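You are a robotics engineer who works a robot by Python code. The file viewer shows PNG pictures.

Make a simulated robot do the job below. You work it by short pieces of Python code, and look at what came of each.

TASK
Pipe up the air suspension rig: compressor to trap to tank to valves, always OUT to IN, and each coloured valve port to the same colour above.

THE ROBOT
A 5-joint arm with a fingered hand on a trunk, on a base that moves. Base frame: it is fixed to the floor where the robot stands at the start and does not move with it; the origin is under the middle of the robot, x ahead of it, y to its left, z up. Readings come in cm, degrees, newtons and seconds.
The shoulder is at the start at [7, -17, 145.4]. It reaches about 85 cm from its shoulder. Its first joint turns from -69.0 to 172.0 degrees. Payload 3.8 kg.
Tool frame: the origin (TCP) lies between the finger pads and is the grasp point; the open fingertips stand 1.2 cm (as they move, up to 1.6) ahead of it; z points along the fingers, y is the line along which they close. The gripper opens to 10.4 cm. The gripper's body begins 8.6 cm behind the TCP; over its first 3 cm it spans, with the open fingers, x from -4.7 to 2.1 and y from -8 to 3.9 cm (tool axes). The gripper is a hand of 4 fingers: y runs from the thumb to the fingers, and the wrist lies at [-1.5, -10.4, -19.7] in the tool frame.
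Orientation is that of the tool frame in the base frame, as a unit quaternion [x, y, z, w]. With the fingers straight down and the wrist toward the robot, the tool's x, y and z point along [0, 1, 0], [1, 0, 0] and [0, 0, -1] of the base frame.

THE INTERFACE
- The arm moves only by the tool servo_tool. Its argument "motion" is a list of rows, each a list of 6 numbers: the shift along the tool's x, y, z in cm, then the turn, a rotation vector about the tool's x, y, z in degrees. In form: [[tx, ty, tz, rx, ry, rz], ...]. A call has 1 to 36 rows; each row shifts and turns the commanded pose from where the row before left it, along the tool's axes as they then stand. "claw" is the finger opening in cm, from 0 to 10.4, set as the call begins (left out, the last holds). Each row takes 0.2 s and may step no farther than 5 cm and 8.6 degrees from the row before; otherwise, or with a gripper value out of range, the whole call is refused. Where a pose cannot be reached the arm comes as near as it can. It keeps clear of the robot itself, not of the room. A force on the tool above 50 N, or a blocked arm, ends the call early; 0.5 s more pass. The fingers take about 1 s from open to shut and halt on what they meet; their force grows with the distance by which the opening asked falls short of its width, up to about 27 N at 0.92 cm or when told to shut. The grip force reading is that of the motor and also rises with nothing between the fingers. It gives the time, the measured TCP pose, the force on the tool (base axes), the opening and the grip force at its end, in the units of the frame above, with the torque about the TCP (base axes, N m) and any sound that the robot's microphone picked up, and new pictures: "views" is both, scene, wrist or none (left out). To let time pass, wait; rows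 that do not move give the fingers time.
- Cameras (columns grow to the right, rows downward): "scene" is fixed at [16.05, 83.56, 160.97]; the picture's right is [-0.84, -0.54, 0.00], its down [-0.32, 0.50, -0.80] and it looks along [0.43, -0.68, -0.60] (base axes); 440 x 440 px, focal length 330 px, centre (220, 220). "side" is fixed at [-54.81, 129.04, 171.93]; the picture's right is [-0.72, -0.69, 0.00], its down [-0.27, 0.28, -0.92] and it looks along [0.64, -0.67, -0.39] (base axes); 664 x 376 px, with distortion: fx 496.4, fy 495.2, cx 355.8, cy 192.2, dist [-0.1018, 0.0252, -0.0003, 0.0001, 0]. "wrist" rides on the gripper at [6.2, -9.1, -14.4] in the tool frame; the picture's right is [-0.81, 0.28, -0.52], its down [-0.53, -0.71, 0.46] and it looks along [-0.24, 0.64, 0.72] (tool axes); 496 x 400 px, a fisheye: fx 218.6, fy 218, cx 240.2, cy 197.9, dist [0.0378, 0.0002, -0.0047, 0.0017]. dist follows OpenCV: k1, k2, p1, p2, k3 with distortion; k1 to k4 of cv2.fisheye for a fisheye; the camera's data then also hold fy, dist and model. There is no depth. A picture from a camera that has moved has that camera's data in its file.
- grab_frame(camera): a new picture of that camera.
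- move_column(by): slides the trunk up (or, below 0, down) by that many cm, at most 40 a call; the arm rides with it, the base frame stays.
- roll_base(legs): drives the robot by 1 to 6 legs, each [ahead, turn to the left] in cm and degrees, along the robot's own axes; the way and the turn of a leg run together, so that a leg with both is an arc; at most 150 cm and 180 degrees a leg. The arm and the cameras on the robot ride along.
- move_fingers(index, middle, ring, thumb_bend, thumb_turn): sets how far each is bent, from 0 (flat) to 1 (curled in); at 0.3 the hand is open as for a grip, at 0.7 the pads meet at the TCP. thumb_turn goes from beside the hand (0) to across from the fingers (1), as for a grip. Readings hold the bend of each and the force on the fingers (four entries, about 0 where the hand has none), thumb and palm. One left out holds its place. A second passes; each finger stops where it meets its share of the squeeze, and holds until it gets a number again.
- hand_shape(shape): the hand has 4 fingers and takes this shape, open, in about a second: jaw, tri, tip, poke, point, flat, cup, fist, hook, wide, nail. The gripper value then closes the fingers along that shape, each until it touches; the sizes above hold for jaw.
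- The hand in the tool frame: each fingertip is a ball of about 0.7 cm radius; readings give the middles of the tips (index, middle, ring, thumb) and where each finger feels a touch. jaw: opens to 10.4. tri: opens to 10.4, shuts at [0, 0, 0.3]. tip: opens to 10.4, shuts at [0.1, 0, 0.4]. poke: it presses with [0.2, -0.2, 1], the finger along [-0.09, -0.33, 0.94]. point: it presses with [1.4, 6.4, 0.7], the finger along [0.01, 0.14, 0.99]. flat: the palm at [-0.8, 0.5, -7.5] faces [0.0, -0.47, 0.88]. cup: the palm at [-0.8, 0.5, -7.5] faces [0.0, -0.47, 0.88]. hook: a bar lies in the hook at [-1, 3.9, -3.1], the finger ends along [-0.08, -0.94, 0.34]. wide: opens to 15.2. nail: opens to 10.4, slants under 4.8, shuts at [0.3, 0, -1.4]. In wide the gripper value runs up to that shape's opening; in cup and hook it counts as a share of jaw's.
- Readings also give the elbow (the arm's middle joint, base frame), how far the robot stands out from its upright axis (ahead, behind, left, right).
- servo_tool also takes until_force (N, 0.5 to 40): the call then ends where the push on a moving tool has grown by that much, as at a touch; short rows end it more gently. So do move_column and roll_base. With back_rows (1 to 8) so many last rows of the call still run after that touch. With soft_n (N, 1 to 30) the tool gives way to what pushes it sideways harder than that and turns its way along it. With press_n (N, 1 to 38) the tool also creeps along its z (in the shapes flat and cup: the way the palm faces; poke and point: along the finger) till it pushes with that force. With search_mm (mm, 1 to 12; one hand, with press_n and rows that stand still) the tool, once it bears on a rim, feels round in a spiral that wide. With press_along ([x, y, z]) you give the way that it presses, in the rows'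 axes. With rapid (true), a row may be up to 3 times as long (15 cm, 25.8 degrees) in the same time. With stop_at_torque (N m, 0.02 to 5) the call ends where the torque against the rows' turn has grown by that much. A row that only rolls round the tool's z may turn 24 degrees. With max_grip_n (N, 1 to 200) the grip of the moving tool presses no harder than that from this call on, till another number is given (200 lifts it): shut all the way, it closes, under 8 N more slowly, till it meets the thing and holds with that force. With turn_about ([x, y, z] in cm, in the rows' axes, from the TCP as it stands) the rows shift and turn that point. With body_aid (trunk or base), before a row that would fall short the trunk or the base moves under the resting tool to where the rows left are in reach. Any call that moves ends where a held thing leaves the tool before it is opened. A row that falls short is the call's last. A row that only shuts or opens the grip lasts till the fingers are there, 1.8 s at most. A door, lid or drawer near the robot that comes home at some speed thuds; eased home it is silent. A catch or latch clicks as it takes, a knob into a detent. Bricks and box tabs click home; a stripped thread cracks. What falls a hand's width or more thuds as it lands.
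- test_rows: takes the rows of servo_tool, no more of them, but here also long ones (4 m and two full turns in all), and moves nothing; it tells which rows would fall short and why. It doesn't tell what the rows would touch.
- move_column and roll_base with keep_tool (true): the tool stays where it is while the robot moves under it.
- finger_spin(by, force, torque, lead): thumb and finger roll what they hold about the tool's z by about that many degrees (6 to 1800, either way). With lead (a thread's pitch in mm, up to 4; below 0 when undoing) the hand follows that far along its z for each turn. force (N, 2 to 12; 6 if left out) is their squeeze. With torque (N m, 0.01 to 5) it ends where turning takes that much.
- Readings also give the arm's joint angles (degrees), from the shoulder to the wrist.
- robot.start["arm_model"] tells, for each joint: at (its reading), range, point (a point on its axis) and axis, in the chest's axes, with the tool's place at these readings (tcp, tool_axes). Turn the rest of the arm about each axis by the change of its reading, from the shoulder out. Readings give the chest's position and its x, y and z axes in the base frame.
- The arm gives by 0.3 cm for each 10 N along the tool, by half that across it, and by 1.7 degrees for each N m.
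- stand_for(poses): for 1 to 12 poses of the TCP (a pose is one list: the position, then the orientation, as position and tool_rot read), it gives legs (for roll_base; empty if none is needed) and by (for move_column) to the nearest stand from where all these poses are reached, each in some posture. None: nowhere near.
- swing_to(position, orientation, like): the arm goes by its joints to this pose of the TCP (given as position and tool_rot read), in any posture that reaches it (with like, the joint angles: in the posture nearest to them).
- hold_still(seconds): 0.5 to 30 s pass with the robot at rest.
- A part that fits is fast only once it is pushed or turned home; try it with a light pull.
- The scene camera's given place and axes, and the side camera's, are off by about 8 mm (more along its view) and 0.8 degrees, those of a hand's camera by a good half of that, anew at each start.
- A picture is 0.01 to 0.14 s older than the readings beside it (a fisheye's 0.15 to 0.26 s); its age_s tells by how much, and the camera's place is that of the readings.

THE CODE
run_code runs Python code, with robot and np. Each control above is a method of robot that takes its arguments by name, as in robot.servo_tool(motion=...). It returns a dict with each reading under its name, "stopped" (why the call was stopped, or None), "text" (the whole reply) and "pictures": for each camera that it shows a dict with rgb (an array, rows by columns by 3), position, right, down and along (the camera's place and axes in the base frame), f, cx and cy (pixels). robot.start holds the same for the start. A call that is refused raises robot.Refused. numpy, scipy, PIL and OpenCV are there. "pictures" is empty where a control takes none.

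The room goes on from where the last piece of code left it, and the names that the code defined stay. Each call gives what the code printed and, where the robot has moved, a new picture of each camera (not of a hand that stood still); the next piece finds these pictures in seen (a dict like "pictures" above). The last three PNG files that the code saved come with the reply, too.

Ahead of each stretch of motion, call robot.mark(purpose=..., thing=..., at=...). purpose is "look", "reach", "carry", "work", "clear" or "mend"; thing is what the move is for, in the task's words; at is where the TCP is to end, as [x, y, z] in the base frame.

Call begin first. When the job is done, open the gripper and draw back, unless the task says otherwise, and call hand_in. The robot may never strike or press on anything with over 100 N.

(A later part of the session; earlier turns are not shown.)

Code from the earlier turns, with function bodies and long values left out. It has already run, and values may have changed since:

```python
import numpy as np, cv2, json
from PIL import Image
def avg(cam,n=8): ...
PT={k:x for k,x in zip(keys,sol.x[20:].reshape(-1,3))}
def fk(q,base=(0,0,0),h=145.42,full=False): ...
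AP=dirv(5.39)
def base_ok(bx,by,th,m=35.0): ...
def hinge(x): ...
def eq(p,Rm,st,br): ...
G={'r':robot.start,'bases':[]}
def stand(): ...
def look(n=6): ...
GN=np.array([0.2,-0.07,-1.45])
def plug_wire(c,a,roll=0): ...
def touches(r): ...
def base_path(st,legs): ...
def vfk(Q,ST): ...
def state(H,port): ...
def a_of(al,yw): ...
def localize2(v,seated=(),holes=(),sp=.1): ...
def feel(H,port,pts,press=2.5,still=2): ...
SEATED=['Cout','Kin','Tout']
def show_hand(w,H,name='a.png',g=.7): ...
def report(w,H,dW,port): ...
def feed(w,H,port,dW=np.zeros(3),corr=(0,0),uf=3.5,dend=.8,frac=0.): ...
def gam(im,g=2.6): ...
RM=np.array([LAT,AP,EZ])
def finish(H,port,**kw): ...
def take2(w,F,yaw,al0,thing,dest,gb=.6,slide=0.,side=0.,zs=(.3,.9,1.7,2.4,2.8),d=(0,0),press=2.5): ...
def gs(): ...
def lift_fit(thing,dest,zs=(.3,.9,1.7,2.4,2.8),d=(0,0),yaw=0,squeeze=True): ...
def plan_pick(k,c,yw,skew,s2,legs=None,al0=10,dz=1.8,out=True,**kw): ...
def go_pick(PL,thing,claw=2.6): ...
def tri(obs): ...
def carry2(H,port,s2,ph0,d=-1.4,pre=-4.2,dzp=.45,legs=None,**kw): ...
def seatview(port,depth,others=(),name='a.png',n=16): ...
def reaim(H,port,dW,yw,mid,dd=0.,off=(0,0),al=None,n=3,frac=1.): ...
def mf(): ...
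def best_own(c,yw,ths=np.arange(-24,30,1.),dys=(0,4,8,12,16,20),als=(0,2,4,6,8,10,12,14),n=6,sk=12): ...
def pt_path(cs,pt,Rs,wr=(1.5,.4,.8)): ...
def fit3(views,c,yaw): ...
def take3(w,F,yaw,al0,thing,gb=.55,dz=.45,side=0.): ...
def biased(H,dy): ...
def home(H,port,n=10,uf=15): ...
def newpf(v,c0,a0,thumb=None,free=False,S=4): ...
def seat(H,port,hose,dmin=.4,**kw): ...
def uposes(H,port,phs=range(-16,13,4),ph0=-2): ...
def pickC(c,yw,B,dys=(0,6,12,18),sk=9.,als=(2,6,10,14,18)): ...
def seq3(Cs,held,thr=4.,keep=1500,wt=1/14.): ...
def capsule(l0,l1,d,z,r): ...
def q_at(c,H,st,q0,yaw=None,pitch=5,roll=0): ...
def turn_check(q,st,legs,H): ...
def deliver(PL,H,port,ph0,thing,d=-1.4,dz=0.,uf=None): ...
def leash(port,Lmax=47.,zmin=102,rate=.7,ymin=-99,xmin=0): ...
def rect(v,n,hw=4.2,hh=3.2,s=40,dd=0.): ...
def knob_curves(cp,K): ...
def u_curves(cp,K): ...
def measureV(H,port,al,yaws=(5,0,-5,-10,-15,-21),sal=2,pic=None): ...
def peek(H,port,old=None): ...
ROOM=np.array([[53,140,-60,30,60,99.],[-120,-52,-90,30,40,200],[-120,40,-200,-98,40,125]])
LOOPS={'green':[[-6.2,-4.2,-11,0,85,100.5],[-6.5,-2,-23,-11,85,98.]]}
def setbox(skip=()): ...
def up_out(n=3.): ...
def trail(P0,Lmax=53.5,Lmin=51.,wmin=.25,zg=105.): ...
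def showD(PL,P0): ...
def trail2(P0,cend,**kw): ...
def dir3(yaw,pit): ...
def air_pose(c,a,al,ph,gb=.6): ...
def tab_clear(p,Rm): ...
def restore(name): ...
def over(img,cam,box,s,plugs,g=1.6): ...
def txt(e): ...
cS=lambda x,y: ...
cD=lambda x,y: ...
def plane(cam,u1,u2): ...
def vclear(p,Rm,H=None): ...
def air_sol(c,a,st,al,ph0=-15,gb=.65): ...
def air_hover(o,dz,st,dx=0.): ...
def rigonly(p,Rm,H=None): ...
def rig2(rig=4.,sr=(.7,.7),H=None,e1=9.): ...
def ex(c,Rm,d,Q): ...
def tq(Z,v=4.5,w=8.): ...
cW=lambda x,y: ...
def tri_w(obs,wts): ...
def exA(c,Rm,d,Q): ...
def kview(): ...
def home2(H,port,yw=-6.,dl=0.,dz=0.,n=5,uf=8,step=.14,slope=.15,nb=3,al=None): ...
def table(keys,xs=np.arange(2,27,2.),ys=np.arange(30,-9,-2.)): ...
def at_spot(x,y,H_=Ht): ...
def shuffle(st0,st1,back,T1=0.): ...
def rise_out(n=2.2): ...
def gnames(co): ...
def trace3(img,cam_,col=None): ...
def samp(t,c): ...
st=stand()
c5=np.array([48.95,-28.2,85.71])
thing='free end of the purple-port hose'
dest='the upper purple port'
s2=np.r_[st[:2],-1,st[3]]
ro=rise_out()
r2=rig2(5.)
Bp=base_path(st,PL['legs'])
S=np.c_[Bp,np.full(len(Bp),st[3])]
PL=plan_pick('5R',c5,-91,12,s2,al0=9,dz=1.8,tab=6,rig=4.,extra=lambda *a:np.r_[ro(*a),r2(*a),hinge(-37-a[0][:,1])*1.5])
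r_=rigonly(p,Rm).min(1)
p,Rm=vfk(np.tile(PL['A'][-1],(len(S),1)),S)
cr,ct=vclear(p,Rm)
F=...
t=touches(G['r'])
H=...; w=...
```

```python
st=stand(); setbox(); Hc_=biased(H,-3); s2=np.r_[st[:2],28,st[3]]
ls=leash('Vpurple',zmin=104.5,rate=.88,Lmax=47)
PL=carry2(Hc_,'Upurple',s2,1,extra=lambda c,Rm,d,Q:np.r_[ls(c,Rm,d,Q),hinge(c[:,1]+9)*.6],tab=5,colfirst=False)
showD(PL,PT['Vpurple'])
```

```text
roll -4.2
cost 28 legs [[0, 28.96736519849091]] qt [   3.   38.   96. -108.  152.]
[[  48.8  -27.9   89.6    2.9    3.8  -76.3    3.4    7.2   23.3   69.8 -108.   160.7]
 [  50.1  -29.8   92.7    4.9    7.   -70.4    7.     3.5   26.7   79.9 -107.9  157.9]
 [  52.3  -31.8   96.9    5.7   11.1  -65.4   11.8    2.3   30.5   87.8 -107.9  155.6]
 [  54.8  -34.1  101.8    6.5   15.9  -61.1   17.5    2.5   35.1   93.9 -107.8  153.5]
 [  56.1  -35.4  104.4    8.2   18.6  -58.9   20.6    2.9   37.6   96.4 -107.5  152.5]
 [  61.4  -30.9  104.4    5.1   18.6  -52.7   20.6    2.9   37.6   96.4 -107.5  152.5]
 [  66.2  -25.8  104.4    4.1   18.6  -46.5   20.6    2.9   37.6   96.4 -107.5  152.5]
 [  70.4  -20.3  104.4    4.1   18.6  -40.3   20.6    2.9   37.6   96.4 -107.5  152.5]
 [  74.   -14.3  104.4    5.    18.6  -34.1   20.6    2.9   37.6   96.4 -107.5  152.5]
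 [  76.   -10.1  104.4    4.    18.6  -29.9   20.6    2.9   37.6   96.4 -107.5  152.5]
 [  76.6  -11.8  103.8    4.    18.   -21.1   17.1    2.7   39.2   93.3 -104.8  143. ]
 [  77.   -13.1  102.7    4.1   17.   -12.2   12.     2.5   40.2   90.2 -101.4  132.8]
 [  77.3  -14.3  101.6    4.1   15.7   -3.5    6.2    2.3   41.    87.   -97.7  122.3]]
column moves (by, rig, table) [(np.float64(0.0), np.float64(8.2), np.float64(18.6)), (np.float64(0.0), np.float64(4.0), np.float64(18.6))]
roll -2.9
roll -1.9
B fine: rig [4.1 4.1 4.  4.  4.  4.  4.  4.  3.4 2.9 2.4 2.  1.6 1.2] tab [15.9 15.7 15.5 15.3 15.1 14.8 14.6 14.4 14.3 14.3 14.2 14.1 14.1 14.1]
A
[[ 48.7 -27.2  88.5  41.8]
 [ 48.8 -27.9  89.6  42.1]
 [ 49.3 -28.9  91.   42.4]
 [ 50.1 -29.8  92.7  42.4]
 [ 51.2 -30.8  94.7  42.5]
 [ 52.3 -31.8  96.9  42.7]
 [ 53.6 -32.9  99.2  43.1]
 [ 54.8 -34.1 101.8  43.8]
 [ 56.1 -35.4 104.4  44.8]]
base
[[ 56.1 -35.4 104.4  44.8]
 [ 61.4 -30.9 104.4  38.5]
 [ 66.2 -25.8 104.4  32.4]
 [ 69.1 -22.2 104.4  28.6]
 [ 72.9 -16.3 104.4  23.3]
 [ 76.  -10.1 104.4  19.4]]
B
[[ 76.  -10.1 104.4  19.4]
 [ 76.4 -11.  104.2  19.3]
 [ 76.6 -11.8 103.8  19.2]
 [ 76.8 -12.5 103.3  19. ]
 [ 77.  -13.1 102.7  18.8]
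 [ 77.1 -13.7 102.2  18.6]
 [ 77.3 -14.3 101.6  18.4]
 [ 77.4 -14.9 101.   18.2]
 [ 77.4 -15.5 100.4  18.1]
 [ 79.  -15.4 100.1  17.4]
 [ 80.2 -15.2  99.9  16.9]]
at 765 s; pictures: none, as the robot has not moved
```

```python
ls=leash('Vpurple',zmin=103,rate=.8,Lmax=49)
def exP(c,Rm,d,Q): return np.r_[ls(c,Rm,d,Q),hinge(c[:,1]+10)*.6,hinge(c[:,0]-57-hinge(c[:,1]+18.5)*8)*np.clip((d[:,1]-3)/4,0,1)*1.]
PL=carry2(Hc_,'Upurple',s2,1,extra=exP,tab=5,colfirst=False,qt0=q_at(np.array([62,-11,103.]),H,s2,np.array([-15,42,115,-105,150.]),yaw=-25,pitch=5))
showD(PL,PT['Vpurple'])
```

```text
roll -4.2
cost 57 legs [[0, 28.96736519849091]] qt [ -17.   42.  117. -108.  142.]
[[  48.9  -27.9   89.8    3.1    4.   -75.     3.2    6.5   23.5   71.3 -108.   159.7]
 [  49.1  -29.4   93.1    6.4    7.3  -65.     6.4   -0.4   27.4   85.4 -107.6  154.4]
 [  49.   -30.3   97.1    9.    11.4  -53.9   10.    -7.1   32.2   98.7 -107.5  149.3]
 [  48.6  -30.5  101.7   10.3   16.   -41.7   13.2  -13.7   38.1  111.2 -107.6  144.6]
 [  48.3  -30.3  104.1   11.5   18.4  -35.2   14.3  -17.    41.5  117.2 -107.9  142.4]
 [  53.1  -26.7  104.1    7.2   18.4  -29.    14.3  -17.    41.5  117.2 -107.9  142.4]
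 [  57.5  -22.6  104.1    4.4   18.4  -22.8   14.3  -17.    41.5  117.2 -107.9  142.4]
 [  61.4  -18.   104.1    3.9   18.4  -16.5   14.3  -17.    41.5  117.2 -107.9  142.4]
 [  64.8  -13.   104.1    4.6   18.4  -10.3   14.3  -17.    41.5  117.2 -107.9  142.4]
 [  66.8   -9.5  104.1    4.    18.4   -6.2   14.3  -17.    41.5  117.2 -107.9  142.4]
 [  70.1  -11.5  103.9    4.    18.1   -3.4   11.5  -12.    42.8  109.5 -106.1  135. ]
 [  72.9  -13.2  103.2    4.    17.3   -0.6    7.8   -7.2   43.1  101.2 -102.9  127. ]
 [  75.5  -14.4  102.1    4.    16.1    2.4    3.9   -2.4   42.6   92.7  -98.6  119.1]]
column moves (by, rig, table) [(np.float64(0.0), np.float64(11.5), np.float64(18.4)), (np.float64(0.0), np.float64(4.0), np.float64(18.4))]
roll -2.9
roll -1.9
B fine: rig [4.1 4.  3.9 3.9 4.  3.9 3.9 4.  3.4 2.9 2.4 2.  1.6 1.2] tab [16.3 16.1 15.9 15.6 15.4 15.1 14.7 14.4 14.3 14.3 14.2 14.1 14.1 14.1]
A
[[ 48.7 -27.2  88.5  41.8]
 [ 48.9 -27.9  89.8  42. ]
 [ 49.1 -28.7  91.3  42.5]
 [ 49.1 -29.4  93.1  43. ]
 [ 49.1 -29.9  95.   43.6]
 [ 49.  -30.3  97.1  44.3]
 [ 48.8 -30.5  99.4  45.1]
 [ 48.6 -30.5 101.7  46. ]
 [ 48.3 -30.3 104.1  46.9]]
base
[[ 48.3 -30.3 104.1  46.9]
 [ 53.1 -26.7 104.1  41.3]
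 [ 57.5 -22.6 104.1  35.9]
 [ 60.1 -19.6 104.1  32.5]
 [ 63.7 -14.7 104.1  27.8]
 [ 66.8  -9.5 104.1  24.1]]
B
[[ 66.8  -9.5 104.1  24.1]
 [ 68.5 -10.5 104.1  23.2]
 [ 70.1 -11.5 103.9  22.4]
 [ 71.5 -12.4 103.6  21.7]
 [ 72.9 -13.2 103.2  20.9]
 [ 74.3 -13.9 102.7  20.2]
 [ 75.5 -14.4 102.1  19.5]
 [ 76.6 -15.  101.4  18.8]
 [ 77.4 -15.5 100.4  18.1]
 [ 79.  -15.4 100.1  17.4]
 [ 80.2 -15.2  99.9  16.9]]
at 765 s; pictures: none, as the robot has not moved
```

```python
deliver(PL,Hc_,'Upurple',1,thing+' to '+dest)
w,H,dW=measureV(H,'Upurple',9.5,yaws=(8,3,-2,-7,-12),sal=1.5,pic='b.png')
dL=localize2(w,['Ugreen','Uyellow','Vin','Vgreen','Vpurple','Vred','Vorange'],sp=.3)
sc=avg('scene',16); sd=avg('side',16)
Image.fromarray(np.hstack([cv2.resize(gam(sc['rgb'][160:280,195:285],1.2),None,fx=7,fy=7,interpolation=cv2.INTER_CUBIC),cv2.resize(gam(sd['rgb'][150:270,320:410],1.2),None,fx=7,fy=7,interpolation=cv2.INTER_CUBIC)])).save('c.png')
```

```text
roll -1.9
rows 10 clear [23.    2.71] every row is in reach
roll -2.6
rows 9 clear [ 3.46 14.06] every row is in reach
t 771.8 stop None p [ 80.33 -15.4   98.49] F [0.0, -0.3, -0.8] T [-0.01, -0.02, -0.01] w 0.63 gf 11.8 q [  7.8  40.7  75.8 -90.  109. ] st [ 17.12  15.92  28.55 146.07] fkerr [ 0.01 -0.05  0.01] [-0.05  0.05  0.04]
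   > mean force: [0.09, 0.04, -0.14]
   > touch: [[0.41, 0.52, -1.49], -, -, [0.32, -0.77, -1.45]]
   > joints allow a turn about the tool's z of: [10.0, -10.0]
ff [12.7, 0.1, 0.0, 0.1, 12.8, 0.1] tips [[0.35, 0.9, -1.48], [-0.78, -0.17, -5.88], [-2.47, -0.43, -6.58], [0.29, -1.28, -1.64]] bend [0.75, 1.0, 1.0, 0.5, 1.0]
t 771.8 w 0.63 gf 11.8 touch [0.41, 0.52, -1.49] [0.32, -0.77, -1.45] F [ 0.   0.1 -0.1] tips [0.35, 0.9, -1.48] [0.29, -1.28, -1.64]
knob fit [ 0.07  0.07 -0.1 ] sd [0.05 0.02 0.06] rms 0.50 n 54
photo al 6.9 yaw -0.8 roll 35 x [ 0.7   0.06 -0.05] sd [1.3 1.5] tip [ 3.1  -0.16 -1.18] noise 35 [(4, 109)]
tip rel [ 0.15 -1.14  0.04] axis left/up [0.3 2.2] F [ 0.   0.1 -0.1]
hand shift [0.11 0.   0.  ] sd [0.03 0.3  0.06] [('Uyellow', [0.48, -0.0, -0.88], [-0.01, 28.16, -1.31], 4), ('Vpurple', [1.0, -0.0, 0.01], [-0.06, 28.66, -0.46], 20), ('Vred', [0.99, 0.0, -0.17], [-0.11, 42.01, -1.14], 12), ('Vorange', [0.95, 0.0, -0.33], [-0.17, 37.75, 0.57], 6)]
at 772 s; pictures: scene, wrist, side, b.png, a.png, c.png
```

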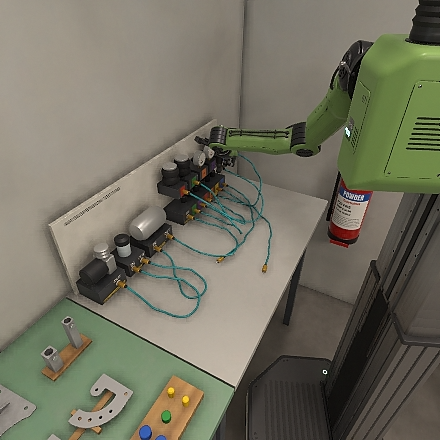

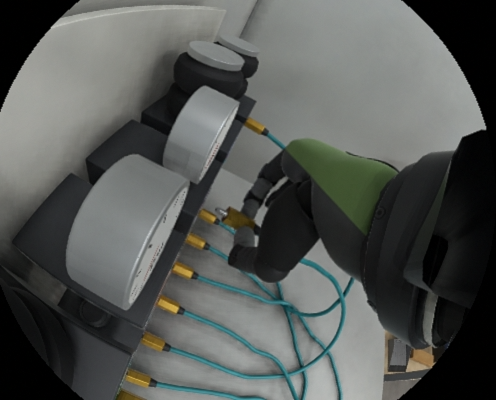

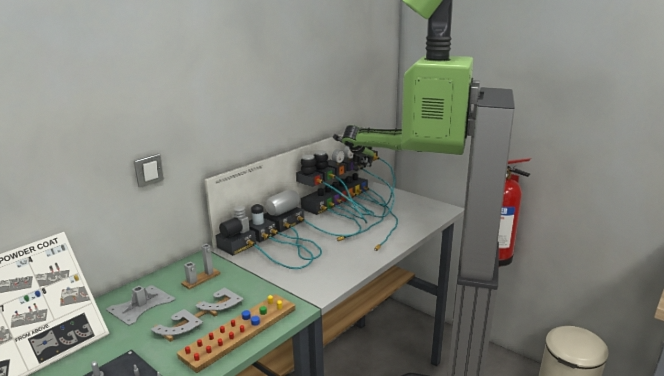

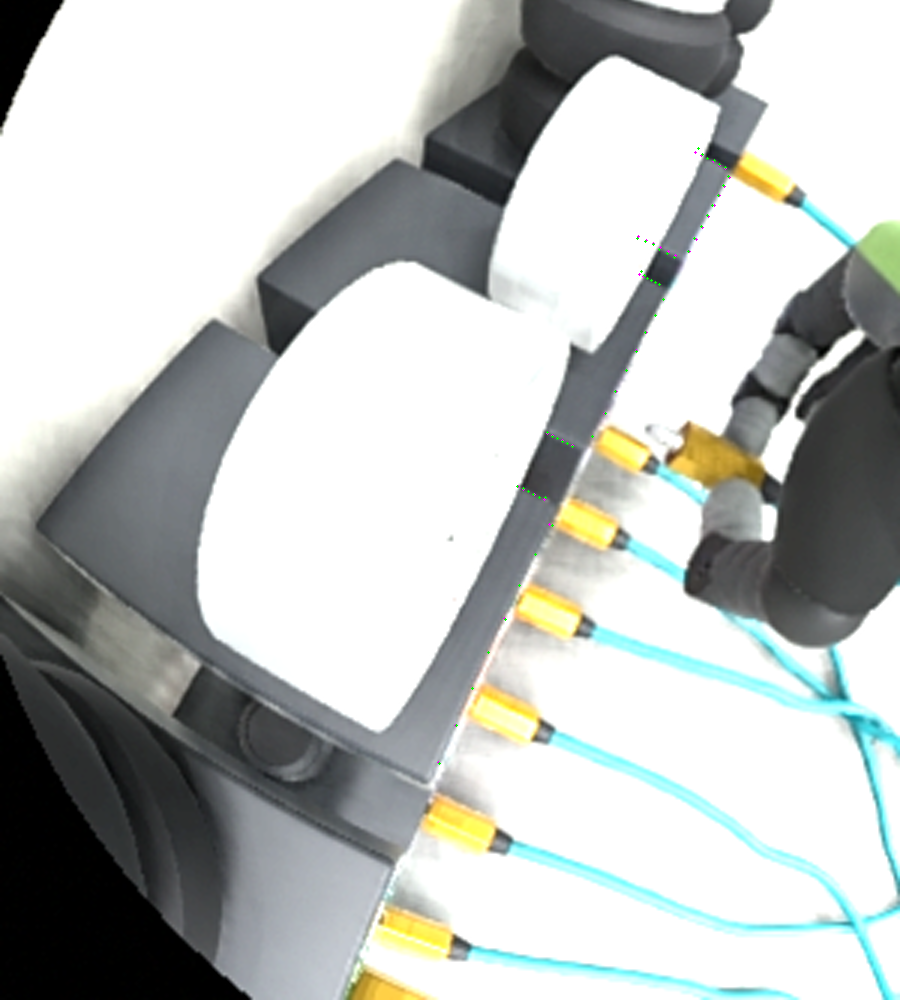

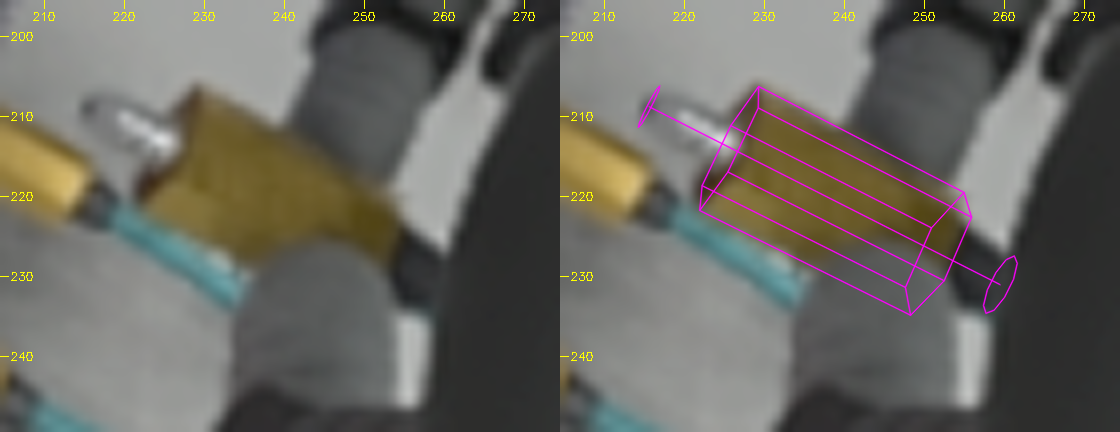

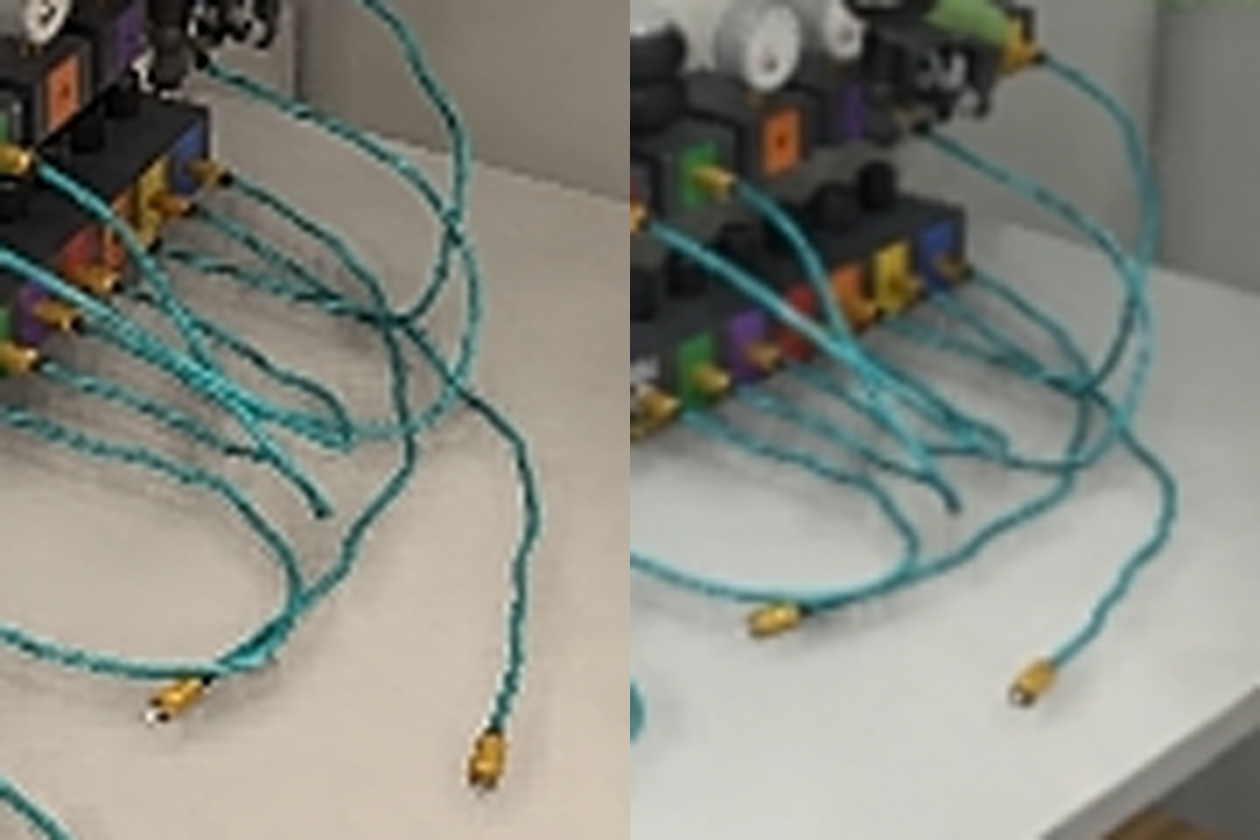

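```python
setbox(skip=('green','nine','red','yellow'))
H=dict(H,al=8.3,yaw=1.5,a=a_of(8.3,1.5),tip=np.array([3.05,-.09,-1.09])); H['c']=H['tip']-2.1*H['a']
dW=np.array([.1,.07,-.04])@RM; report(w,H,dW,'Upurple')
feed(w,dict(H,a=a_of(8.8,-1.5)),'Upurple',dW,uf=4,frac=1.,dend=.85,corr=(.05,.07))
w2,dW2=peek(H,'Upurple')
```

```text
tip rel [ 0.11 -1.17  0.01] axis left/up [-2.1  0.9] F [ 0.   0.1 -0.1]
clear [ 1.36 14.07]
t 775.4 None | tip [ 0.08 -0.06  0.07] F lat/in/up [ 0.5  0.  -0.7] gf 12.2 w 0.66 [] [0.48, 0.54, -1.45] [0.43, -0.85, -1.53]
['a touch in row 9; it went on from row 12'] 11
knob fit [-0.19  0.32  0.94] sd [0.07 0.02 0.09] rms 0.76 n 44
tip rel [-0.23  0.18  1.1 ] axis left/up [-3.1  0.4] F [ 0.5  0.  -0.7]
at 775 s; pictures: scene, wrist, side, a.png
```

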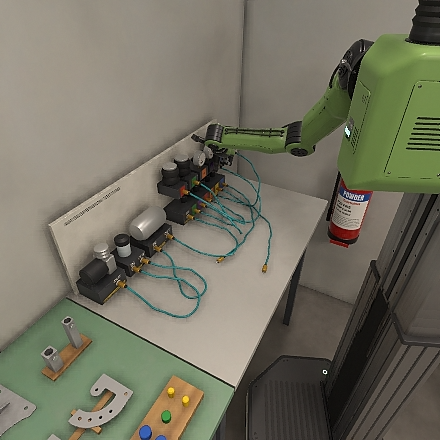

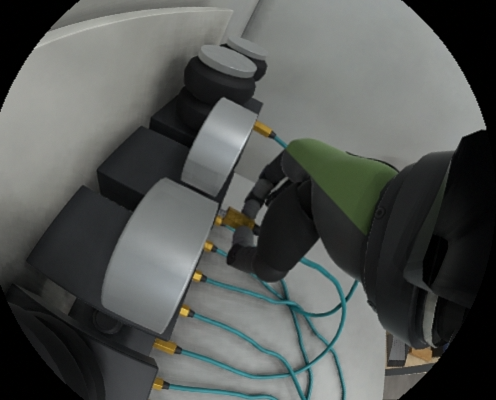

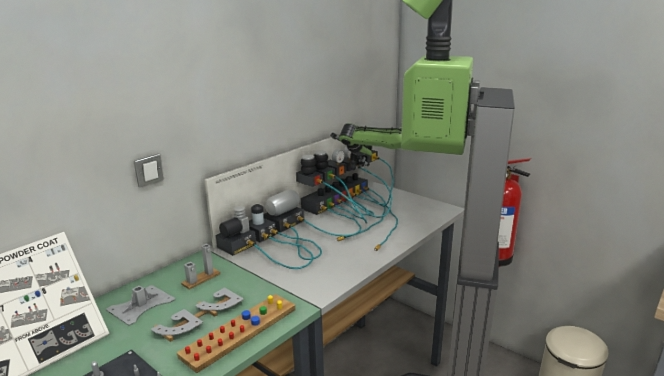

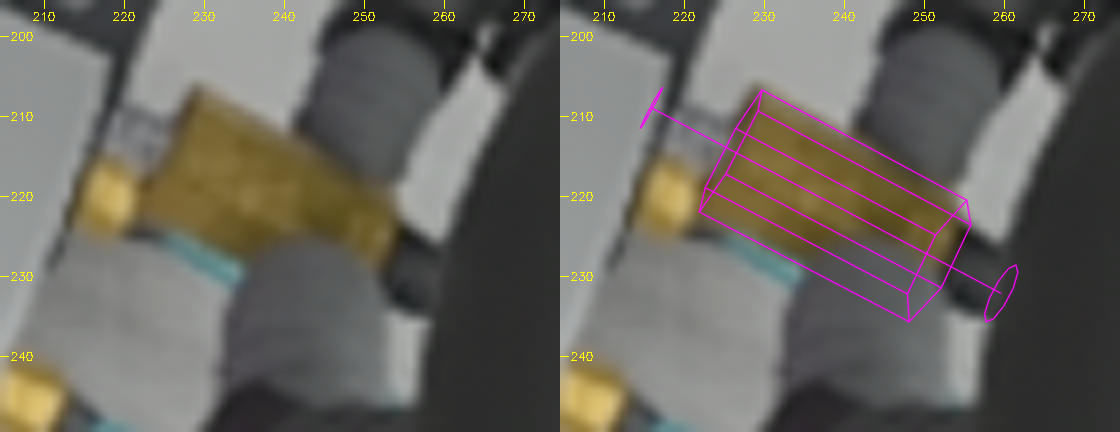

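```python
G['dW']=dW+w['tp']+w['tR']@H['tip']-(w['tp']+w['tR']@H['tip']); state(H,'Upurple')
cc=(-.04,-.08)
feel(H,'Upurple',[(0,0),(-.03,-.09),(-.05,-.2),(-.16,-.2),(-.2,-.08),(-.1,-.02),cc])
def peekL(H,port,refs):
    w=look(10); d=localize2(w,refs,sp=.25); report(w,H,d+(dW@AP)*AP,port); H['segs']=plug_wire(w['tp']+w['tR']@H['c'],w['tR']@H['a'],H['roll']); show_hand(w,H); return w,d
w2,d2=peekL(H,'Upurple',['Uyellow','Vpurple','Vgreen'])
```

```text
t 775.4 None | tip [ 0.1  -0.14  0.11] F lat/in/up [ 0.5  0.  -0.7] gf 12.2 w 0.66 [] [0.48, 0.54, -1.45] [0.43, -0.85, -1.53]
t 777.7 None | tip [ 0.06  0.05 -0.04] F lat/in/up [ 0.1 -2.   0. ] gf 27.4 w 0.65 [] [0.48, 0.46, -1.38] [0.32, -0.81, -1.49]
[]
hand shift [0.06 0.   0.02] sd [0.05 0.25 0.06] [('Uyellow', [0.49, 0.0, -0.87], [0.01, 26.99, -1.49], 14), ('Vpurple', [1.0, 0.0, 0.02], [-0.06, 27.6, -0.17], 63)]
tip rel [-0.05  0.1   0.09] axis left/up [-3.   0.4] F [ 0.1 -2.   0. ]
at 778 s; pictures: scene, wrist, side, a.png
```

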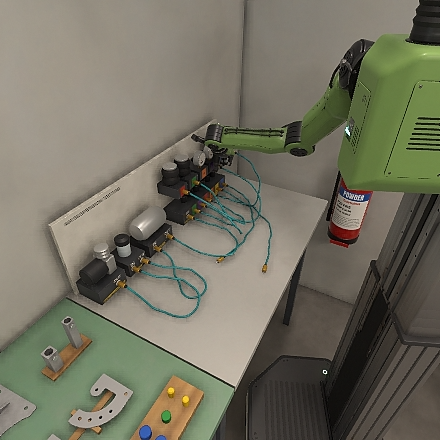

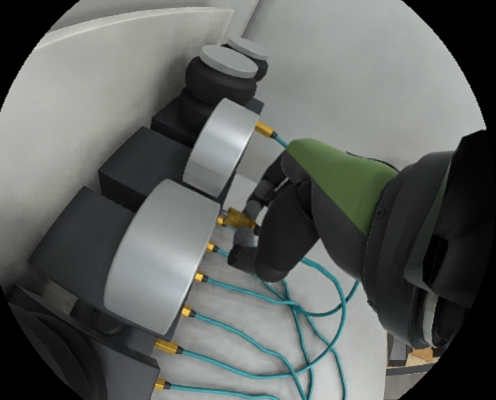

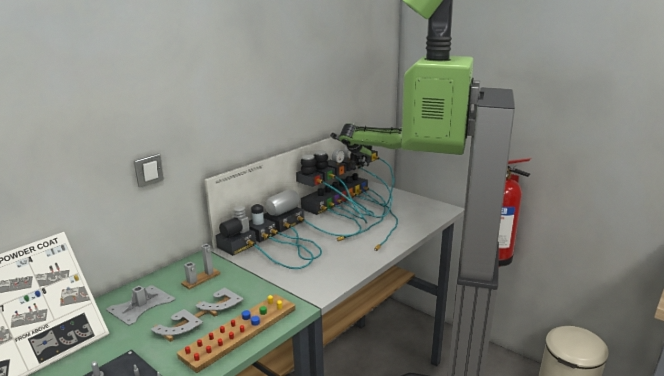

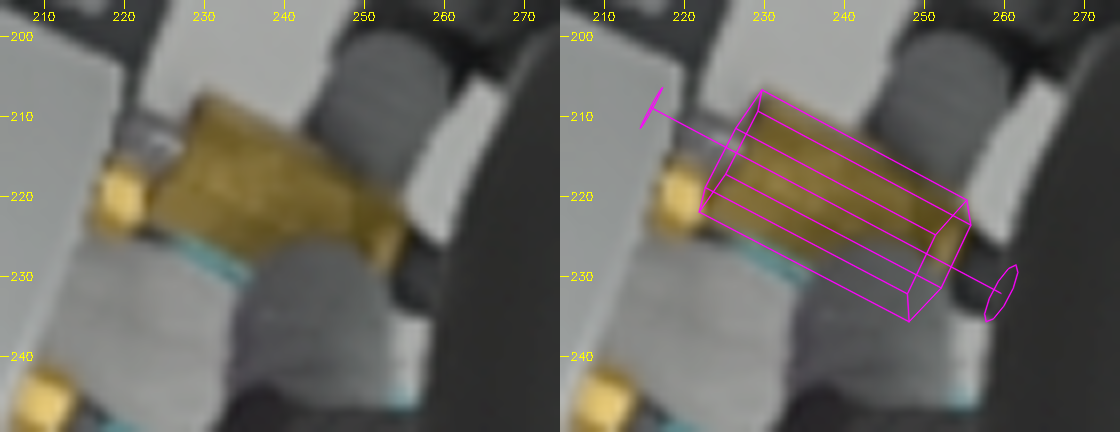

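```python
cc=(.14,.24)
feel(H,'Upurple',[(.1,0),(.22,.06),(.3,.2),(.22,.35),(.06,.37),(-.02,.25),cc])
w2,d2=peekL(H,'Upurple',['Uyellow','Vpurple','Vgreen'])
```

```text
t 779.7 None | tip [0.16 0.12 0.29] F lat/in/up [-0.6 -2.6 -1.3] gf 27.2 w 0.58 [] [0.37, 0.65, -1.4] [0.31, -0.75, -1.59]
[]
hand shift [ 0.08  0.   -0.01] sd [0.05 0.25 0.06] [('Uyellow', [0.5, -0.0, -0.87], [-0.04, 27.19, -1.53], 15), ('Vpurple', [1.0, -0.0, 0.02], [-0.08, 24.26, -0.61], 41)]
tip rel [0.12 0.19 0.34] axis left/up [-3.   0.5] F [-0.6 -2.6 -1.3]
at 780 s; pictures: scene, wrist, side, a.png
```

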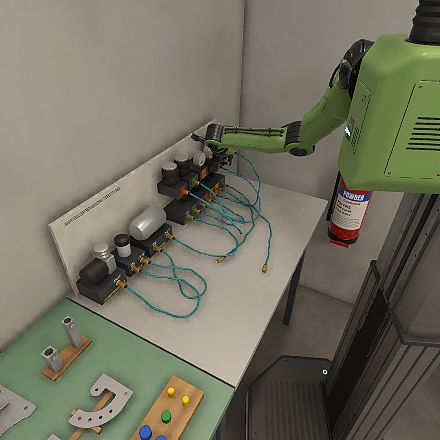

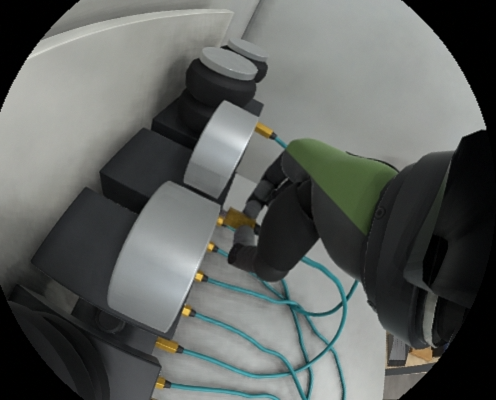

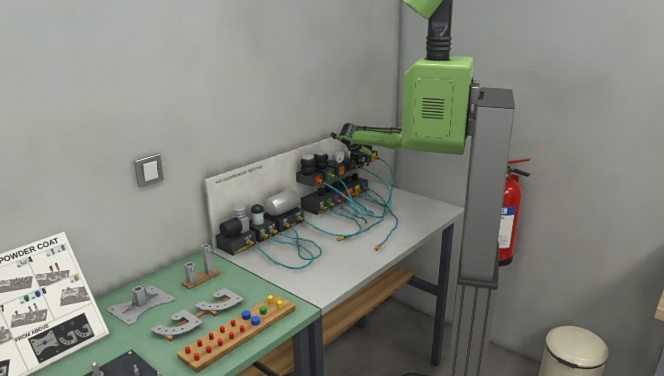

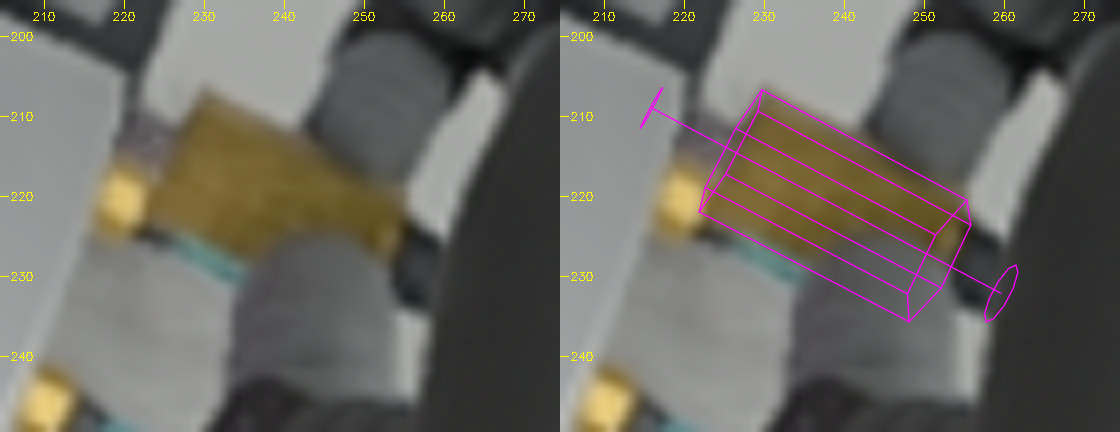

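```python
import inspect
for n in ['home2','peekL','finish','feel','feed','setbox','tipest']:
    try:
        print(restore(n))
    except Exception as e:
        print(n,'ERR',e)
```

```text
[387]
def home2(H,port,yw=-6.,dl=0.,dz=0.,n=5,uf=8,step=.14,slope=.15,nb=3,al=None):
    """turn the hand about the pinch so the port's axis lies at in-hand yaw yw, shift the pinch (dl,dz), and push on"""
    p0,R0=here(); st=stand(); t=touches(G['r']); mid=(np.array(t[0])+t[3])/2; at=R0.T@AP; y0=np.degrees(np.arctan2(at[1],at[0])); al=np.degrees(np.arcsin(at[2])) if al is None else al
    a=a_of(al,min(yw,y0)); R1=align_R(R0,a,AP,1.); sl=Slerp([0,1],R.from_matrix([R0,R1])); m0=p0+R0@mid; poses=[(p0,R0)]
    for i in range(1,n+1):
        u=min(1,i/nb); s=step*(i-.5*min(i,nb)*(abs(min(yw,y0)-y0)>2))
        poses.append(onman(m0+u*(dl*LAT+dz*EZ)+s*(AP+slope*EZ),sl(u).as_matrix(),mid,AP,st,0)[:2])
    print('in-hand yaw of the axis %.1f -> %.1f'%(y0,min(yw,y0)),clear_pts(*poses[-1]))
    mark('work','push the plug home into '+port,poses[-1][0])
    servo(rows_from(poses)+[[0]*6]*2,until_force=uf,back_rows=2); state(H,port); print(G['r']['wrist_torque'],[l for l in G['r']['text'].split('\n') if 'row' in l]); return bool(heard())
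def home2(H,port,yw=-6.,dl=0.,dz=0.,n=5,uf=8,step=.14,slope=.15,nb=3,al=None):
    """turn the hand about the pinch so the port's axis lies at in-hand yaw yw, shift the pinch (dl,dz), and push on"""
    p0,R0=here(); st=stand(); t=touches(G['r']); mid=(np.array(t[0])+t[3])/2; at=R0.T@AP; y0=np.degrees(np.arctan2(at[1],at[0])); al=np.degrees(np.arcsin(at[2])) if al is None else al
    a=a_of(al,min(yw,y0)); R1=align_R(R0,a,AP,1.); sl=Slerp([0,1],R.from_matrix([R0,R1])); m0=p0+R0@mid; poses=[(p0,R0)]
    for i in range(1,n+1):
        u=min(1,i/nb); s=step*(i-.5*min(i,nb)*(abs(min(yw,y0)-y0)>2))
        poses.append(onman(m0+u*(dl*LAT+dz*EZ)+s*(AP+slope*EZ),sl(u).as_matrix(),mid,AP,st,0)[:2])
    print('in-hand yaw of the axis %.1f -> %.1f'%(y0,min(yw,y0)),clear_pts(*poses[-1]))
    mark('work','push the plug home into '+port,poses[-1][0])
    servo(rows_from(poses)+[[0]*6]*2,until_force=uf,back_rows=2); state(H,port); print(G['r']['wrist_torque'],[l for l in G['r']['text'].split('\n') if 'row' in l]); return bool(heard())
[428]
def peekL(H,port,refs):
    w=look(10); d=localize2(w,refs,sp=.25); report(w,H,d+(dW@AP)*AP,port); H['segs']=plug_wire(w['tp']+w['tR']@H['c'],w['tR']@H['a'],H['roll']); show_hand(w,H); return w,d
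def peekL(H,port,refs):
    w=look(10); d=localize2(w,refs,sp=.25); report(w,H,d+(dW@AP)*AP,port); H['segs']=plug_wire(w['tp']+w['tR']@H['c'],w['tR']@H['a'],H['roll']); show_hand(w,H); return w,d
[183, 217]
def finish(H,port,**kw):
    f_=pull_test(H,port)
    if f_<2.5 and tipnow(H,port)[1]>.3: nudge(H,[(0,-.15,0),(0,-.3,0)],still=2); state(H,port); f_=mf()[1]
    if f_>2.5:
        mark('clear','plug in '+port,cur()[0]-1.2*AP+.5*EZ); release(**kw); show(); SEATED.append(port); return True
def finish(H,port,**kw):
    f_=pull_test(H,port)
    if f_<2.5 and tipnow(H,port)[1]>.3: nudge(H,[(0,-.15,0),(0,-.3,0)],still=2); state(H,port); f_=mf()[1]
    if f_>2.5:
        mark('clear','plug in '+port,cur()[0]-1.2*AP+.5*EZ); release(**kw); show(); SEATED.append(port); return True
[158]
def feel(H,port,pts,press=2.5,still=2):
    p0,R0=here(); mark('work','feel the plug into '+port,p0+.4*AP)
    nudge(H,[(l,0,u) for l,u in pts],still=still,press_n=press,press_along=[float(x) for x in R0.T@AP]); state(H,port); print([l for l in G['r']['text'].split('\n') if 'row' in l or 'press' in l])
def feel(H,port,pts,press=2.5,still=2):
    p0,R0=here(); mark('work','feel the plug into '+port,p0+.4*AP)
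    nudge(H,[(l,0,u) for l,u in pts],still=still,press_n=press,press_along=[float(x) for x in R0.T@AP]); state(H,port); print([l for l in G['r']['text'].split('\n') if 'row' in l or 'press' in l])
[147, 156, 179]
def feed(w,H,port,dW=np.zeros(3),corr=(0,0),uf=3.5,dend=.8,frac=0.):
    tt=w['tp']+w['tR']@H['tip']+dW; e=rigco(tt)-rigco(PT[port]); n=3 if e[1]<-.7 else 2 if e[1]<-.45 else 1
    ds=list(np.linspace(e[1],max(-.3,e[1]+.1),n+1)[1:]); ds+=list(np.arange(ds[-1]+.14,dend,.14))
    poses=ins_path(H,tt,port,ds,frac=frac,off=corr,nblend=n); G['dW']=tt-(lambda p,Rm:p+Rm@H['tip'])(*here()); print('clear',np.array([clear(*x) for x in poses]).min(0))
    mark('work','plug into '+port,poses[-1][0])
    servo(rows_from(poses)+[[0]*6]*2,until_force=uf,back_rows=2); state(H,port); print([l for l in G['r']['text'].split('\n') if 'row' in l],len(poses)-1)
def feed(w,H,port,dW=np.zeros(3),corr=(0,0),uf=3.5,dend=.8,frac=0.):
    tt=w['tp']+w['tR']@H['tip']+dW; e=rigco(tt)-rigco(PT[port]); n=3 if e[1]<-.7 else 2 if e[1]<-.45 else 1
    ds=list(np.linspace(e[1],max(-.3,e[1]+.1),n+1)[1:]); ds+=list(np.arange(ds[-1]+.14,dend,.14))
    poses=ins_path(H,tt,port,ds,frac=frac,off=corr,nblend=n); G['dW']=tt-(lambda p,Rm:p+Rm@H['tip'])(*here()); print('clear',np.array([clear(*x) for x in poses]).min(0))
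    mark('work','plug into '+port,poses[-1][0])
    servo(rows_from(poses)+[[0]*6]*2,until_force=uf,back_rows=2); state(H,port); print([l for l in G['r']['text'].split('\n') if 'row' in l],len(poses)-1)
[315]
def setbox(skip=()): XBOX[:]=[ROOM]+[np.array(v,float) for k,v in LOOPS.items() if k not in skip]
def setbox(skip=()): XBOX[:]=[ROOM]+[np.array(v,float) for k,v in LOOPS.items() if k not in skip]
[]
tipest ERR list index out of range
at 780 s; pictures: none, as the robot has not moved
```

```python
state(H,'Upurple')
ok=home2(H,'Upurple',dl=-.1,dz=-.1,n=5,uf=5,slope=.08)
print(ok, G['r']['stopped'])
```

```text
t 779.7 None | tip [0.16 0.12 0.29] F lat/in/up [-0.6 -2.6 -1.3] gf 27.2 w 0.58 [] [0.37, 0.65, -1.4] [0.31, -0.75, -1.59]
in-hand yaw of the axis -1.6 -> -6.0 rig 1.23 (pt 2) table 14.41 (pt 2)
t 781.8 stopped in row 7: the force on the tool changed by as much as was asked; the commanded pose now lies on the row's line, as far along as the tool got | tip [-0.04  0.41  0.12] F lat/in/up [-0.4 -3.1 -0.8] gf 27.2 w 0.58 [] [0.4, 0.56, -1.46] [0.2, -0.71, -1.59]
[-0.04, -0.04, -0.01] ["stopped in row 7: the force on the tool changed by as much as was asked; the commanded pose now lies on the row's line, as far along as the tool got"]
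False stopped in row 7: the force on the tool changed by as much as was asked; the commanded pose now lies on the row's line, as far along as the tool got
at 782 s; pictures: scene, wrist, side
```

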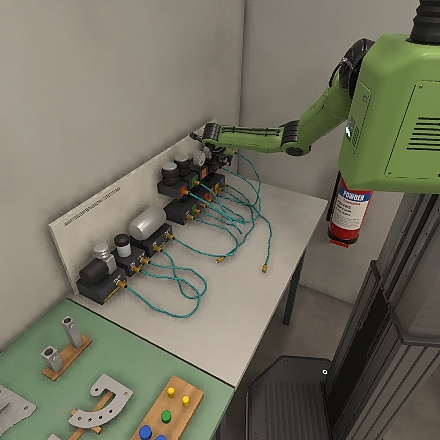

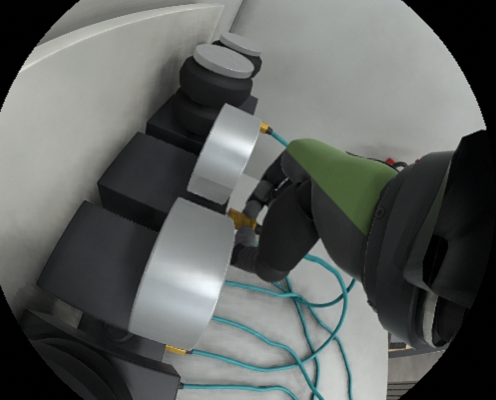

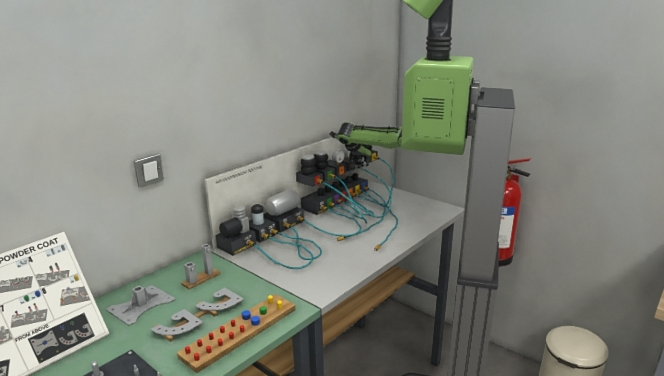

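```python
ok=home2(H,'Upurple',dl=-.03,dz=0,n=10,uf=11,step=.13,slope=.08)
print(ok, G['r']['stopped'])
```

```text
in-hand yaw of the axis -5.8 -> -6.0 rig 0.13 (pt 2) table 14.40 (pt 0)
t 784.8 None | tip [-0.26  1.06 -0.07] F lat/in/up [-2.3 -8.7  2. ] gf 27.3 w 0.67 ['heard: snap'] [0.4, 0.66, -1.45] [0.24, -0.71, -1.55]
[0.04, -0.16, 0.07] ['a touch in row 11; it went on from row 12']
True None
at 785 s; pictures: scene, wrist, side
```

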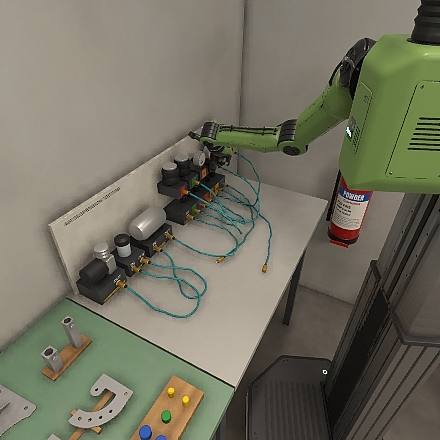

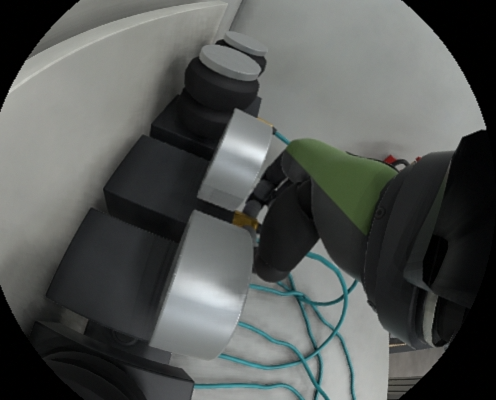

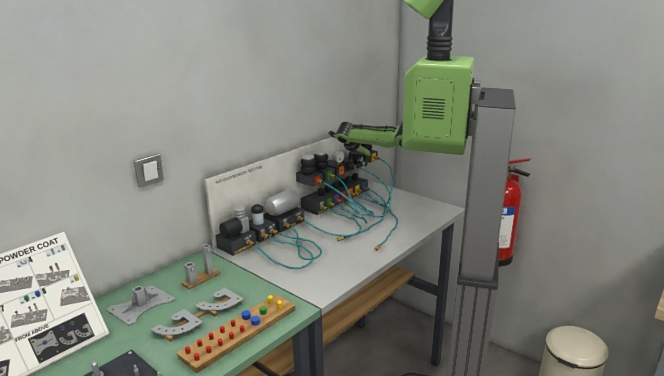

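```python
print(finish(H,'Upurple',claw=2.3,back=1.3,up=.8)); print(SEATED)
for n in ['plan_pick','go_pick','take2','lift_fit','rise_out','rig2','topshot','over']:
    print(restore(n).split('\n')[0] if False else '', end='')
print(LOOPS, ROOM)
```

```text
t 786.3 None | tip [-0.12  0.59  0.15] F lat/in/up [ 1.3  3.6 -0.7] gf 26.8 w 0.62 [] [0.44, 0.49, -1.52] [0.52, -0.84, -1.49]
t 788.9 stop None p [ 80.65 -15.34  99.15] F [0.4, 0.7, -0.5] T [-0.02, 0.0, 0.02] w 2.4 gf 0.0 q [ 11.5  40.2  73.  -94.1 111. ] st [ 17.13  15.91  28.54 146.06] fkerr [ 0.07  0.06 -0.08] [ 0.01  0.05 -0.03]
   > joints allow a turn about the tool's z of: [20.0, -10.0]
True
['Cout', 'Kin', 'Tout', 'Tin', 'Vblue', 'Vyellow', 'Vorange', 'Vred', 'Vpurple', 'Vgreen', 'Ugreen', 'Vin', 'Kout', 'Ured', 'Uyellow', 'Upurple']
{'green': [[-6.2, -4.2, -11, 0, 85, 100.5], [-6.5, -2, -23, -11, 85, 98.0]], 'nine': [[-1, 14.5, -24, 0, 85, 88.3]], 'red': [[-10, 3, -10, 0, 97.5, 100.6], [-10, 1, -25, -10, 85, 99.5]], 'yellow': [[-35.5, -28, -14, 0, 97, 100.6], [-30, -20, -24, -14, 85, 99.5]]} [[  53.  140.  -60.   30.   60.   99.]
 [-120.  -52.  -90.   30.   40.  200.]
 [-120.   40. -200.  -98.   40.  125.]]
at 789 s; pictures: scene, wrist, side
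```

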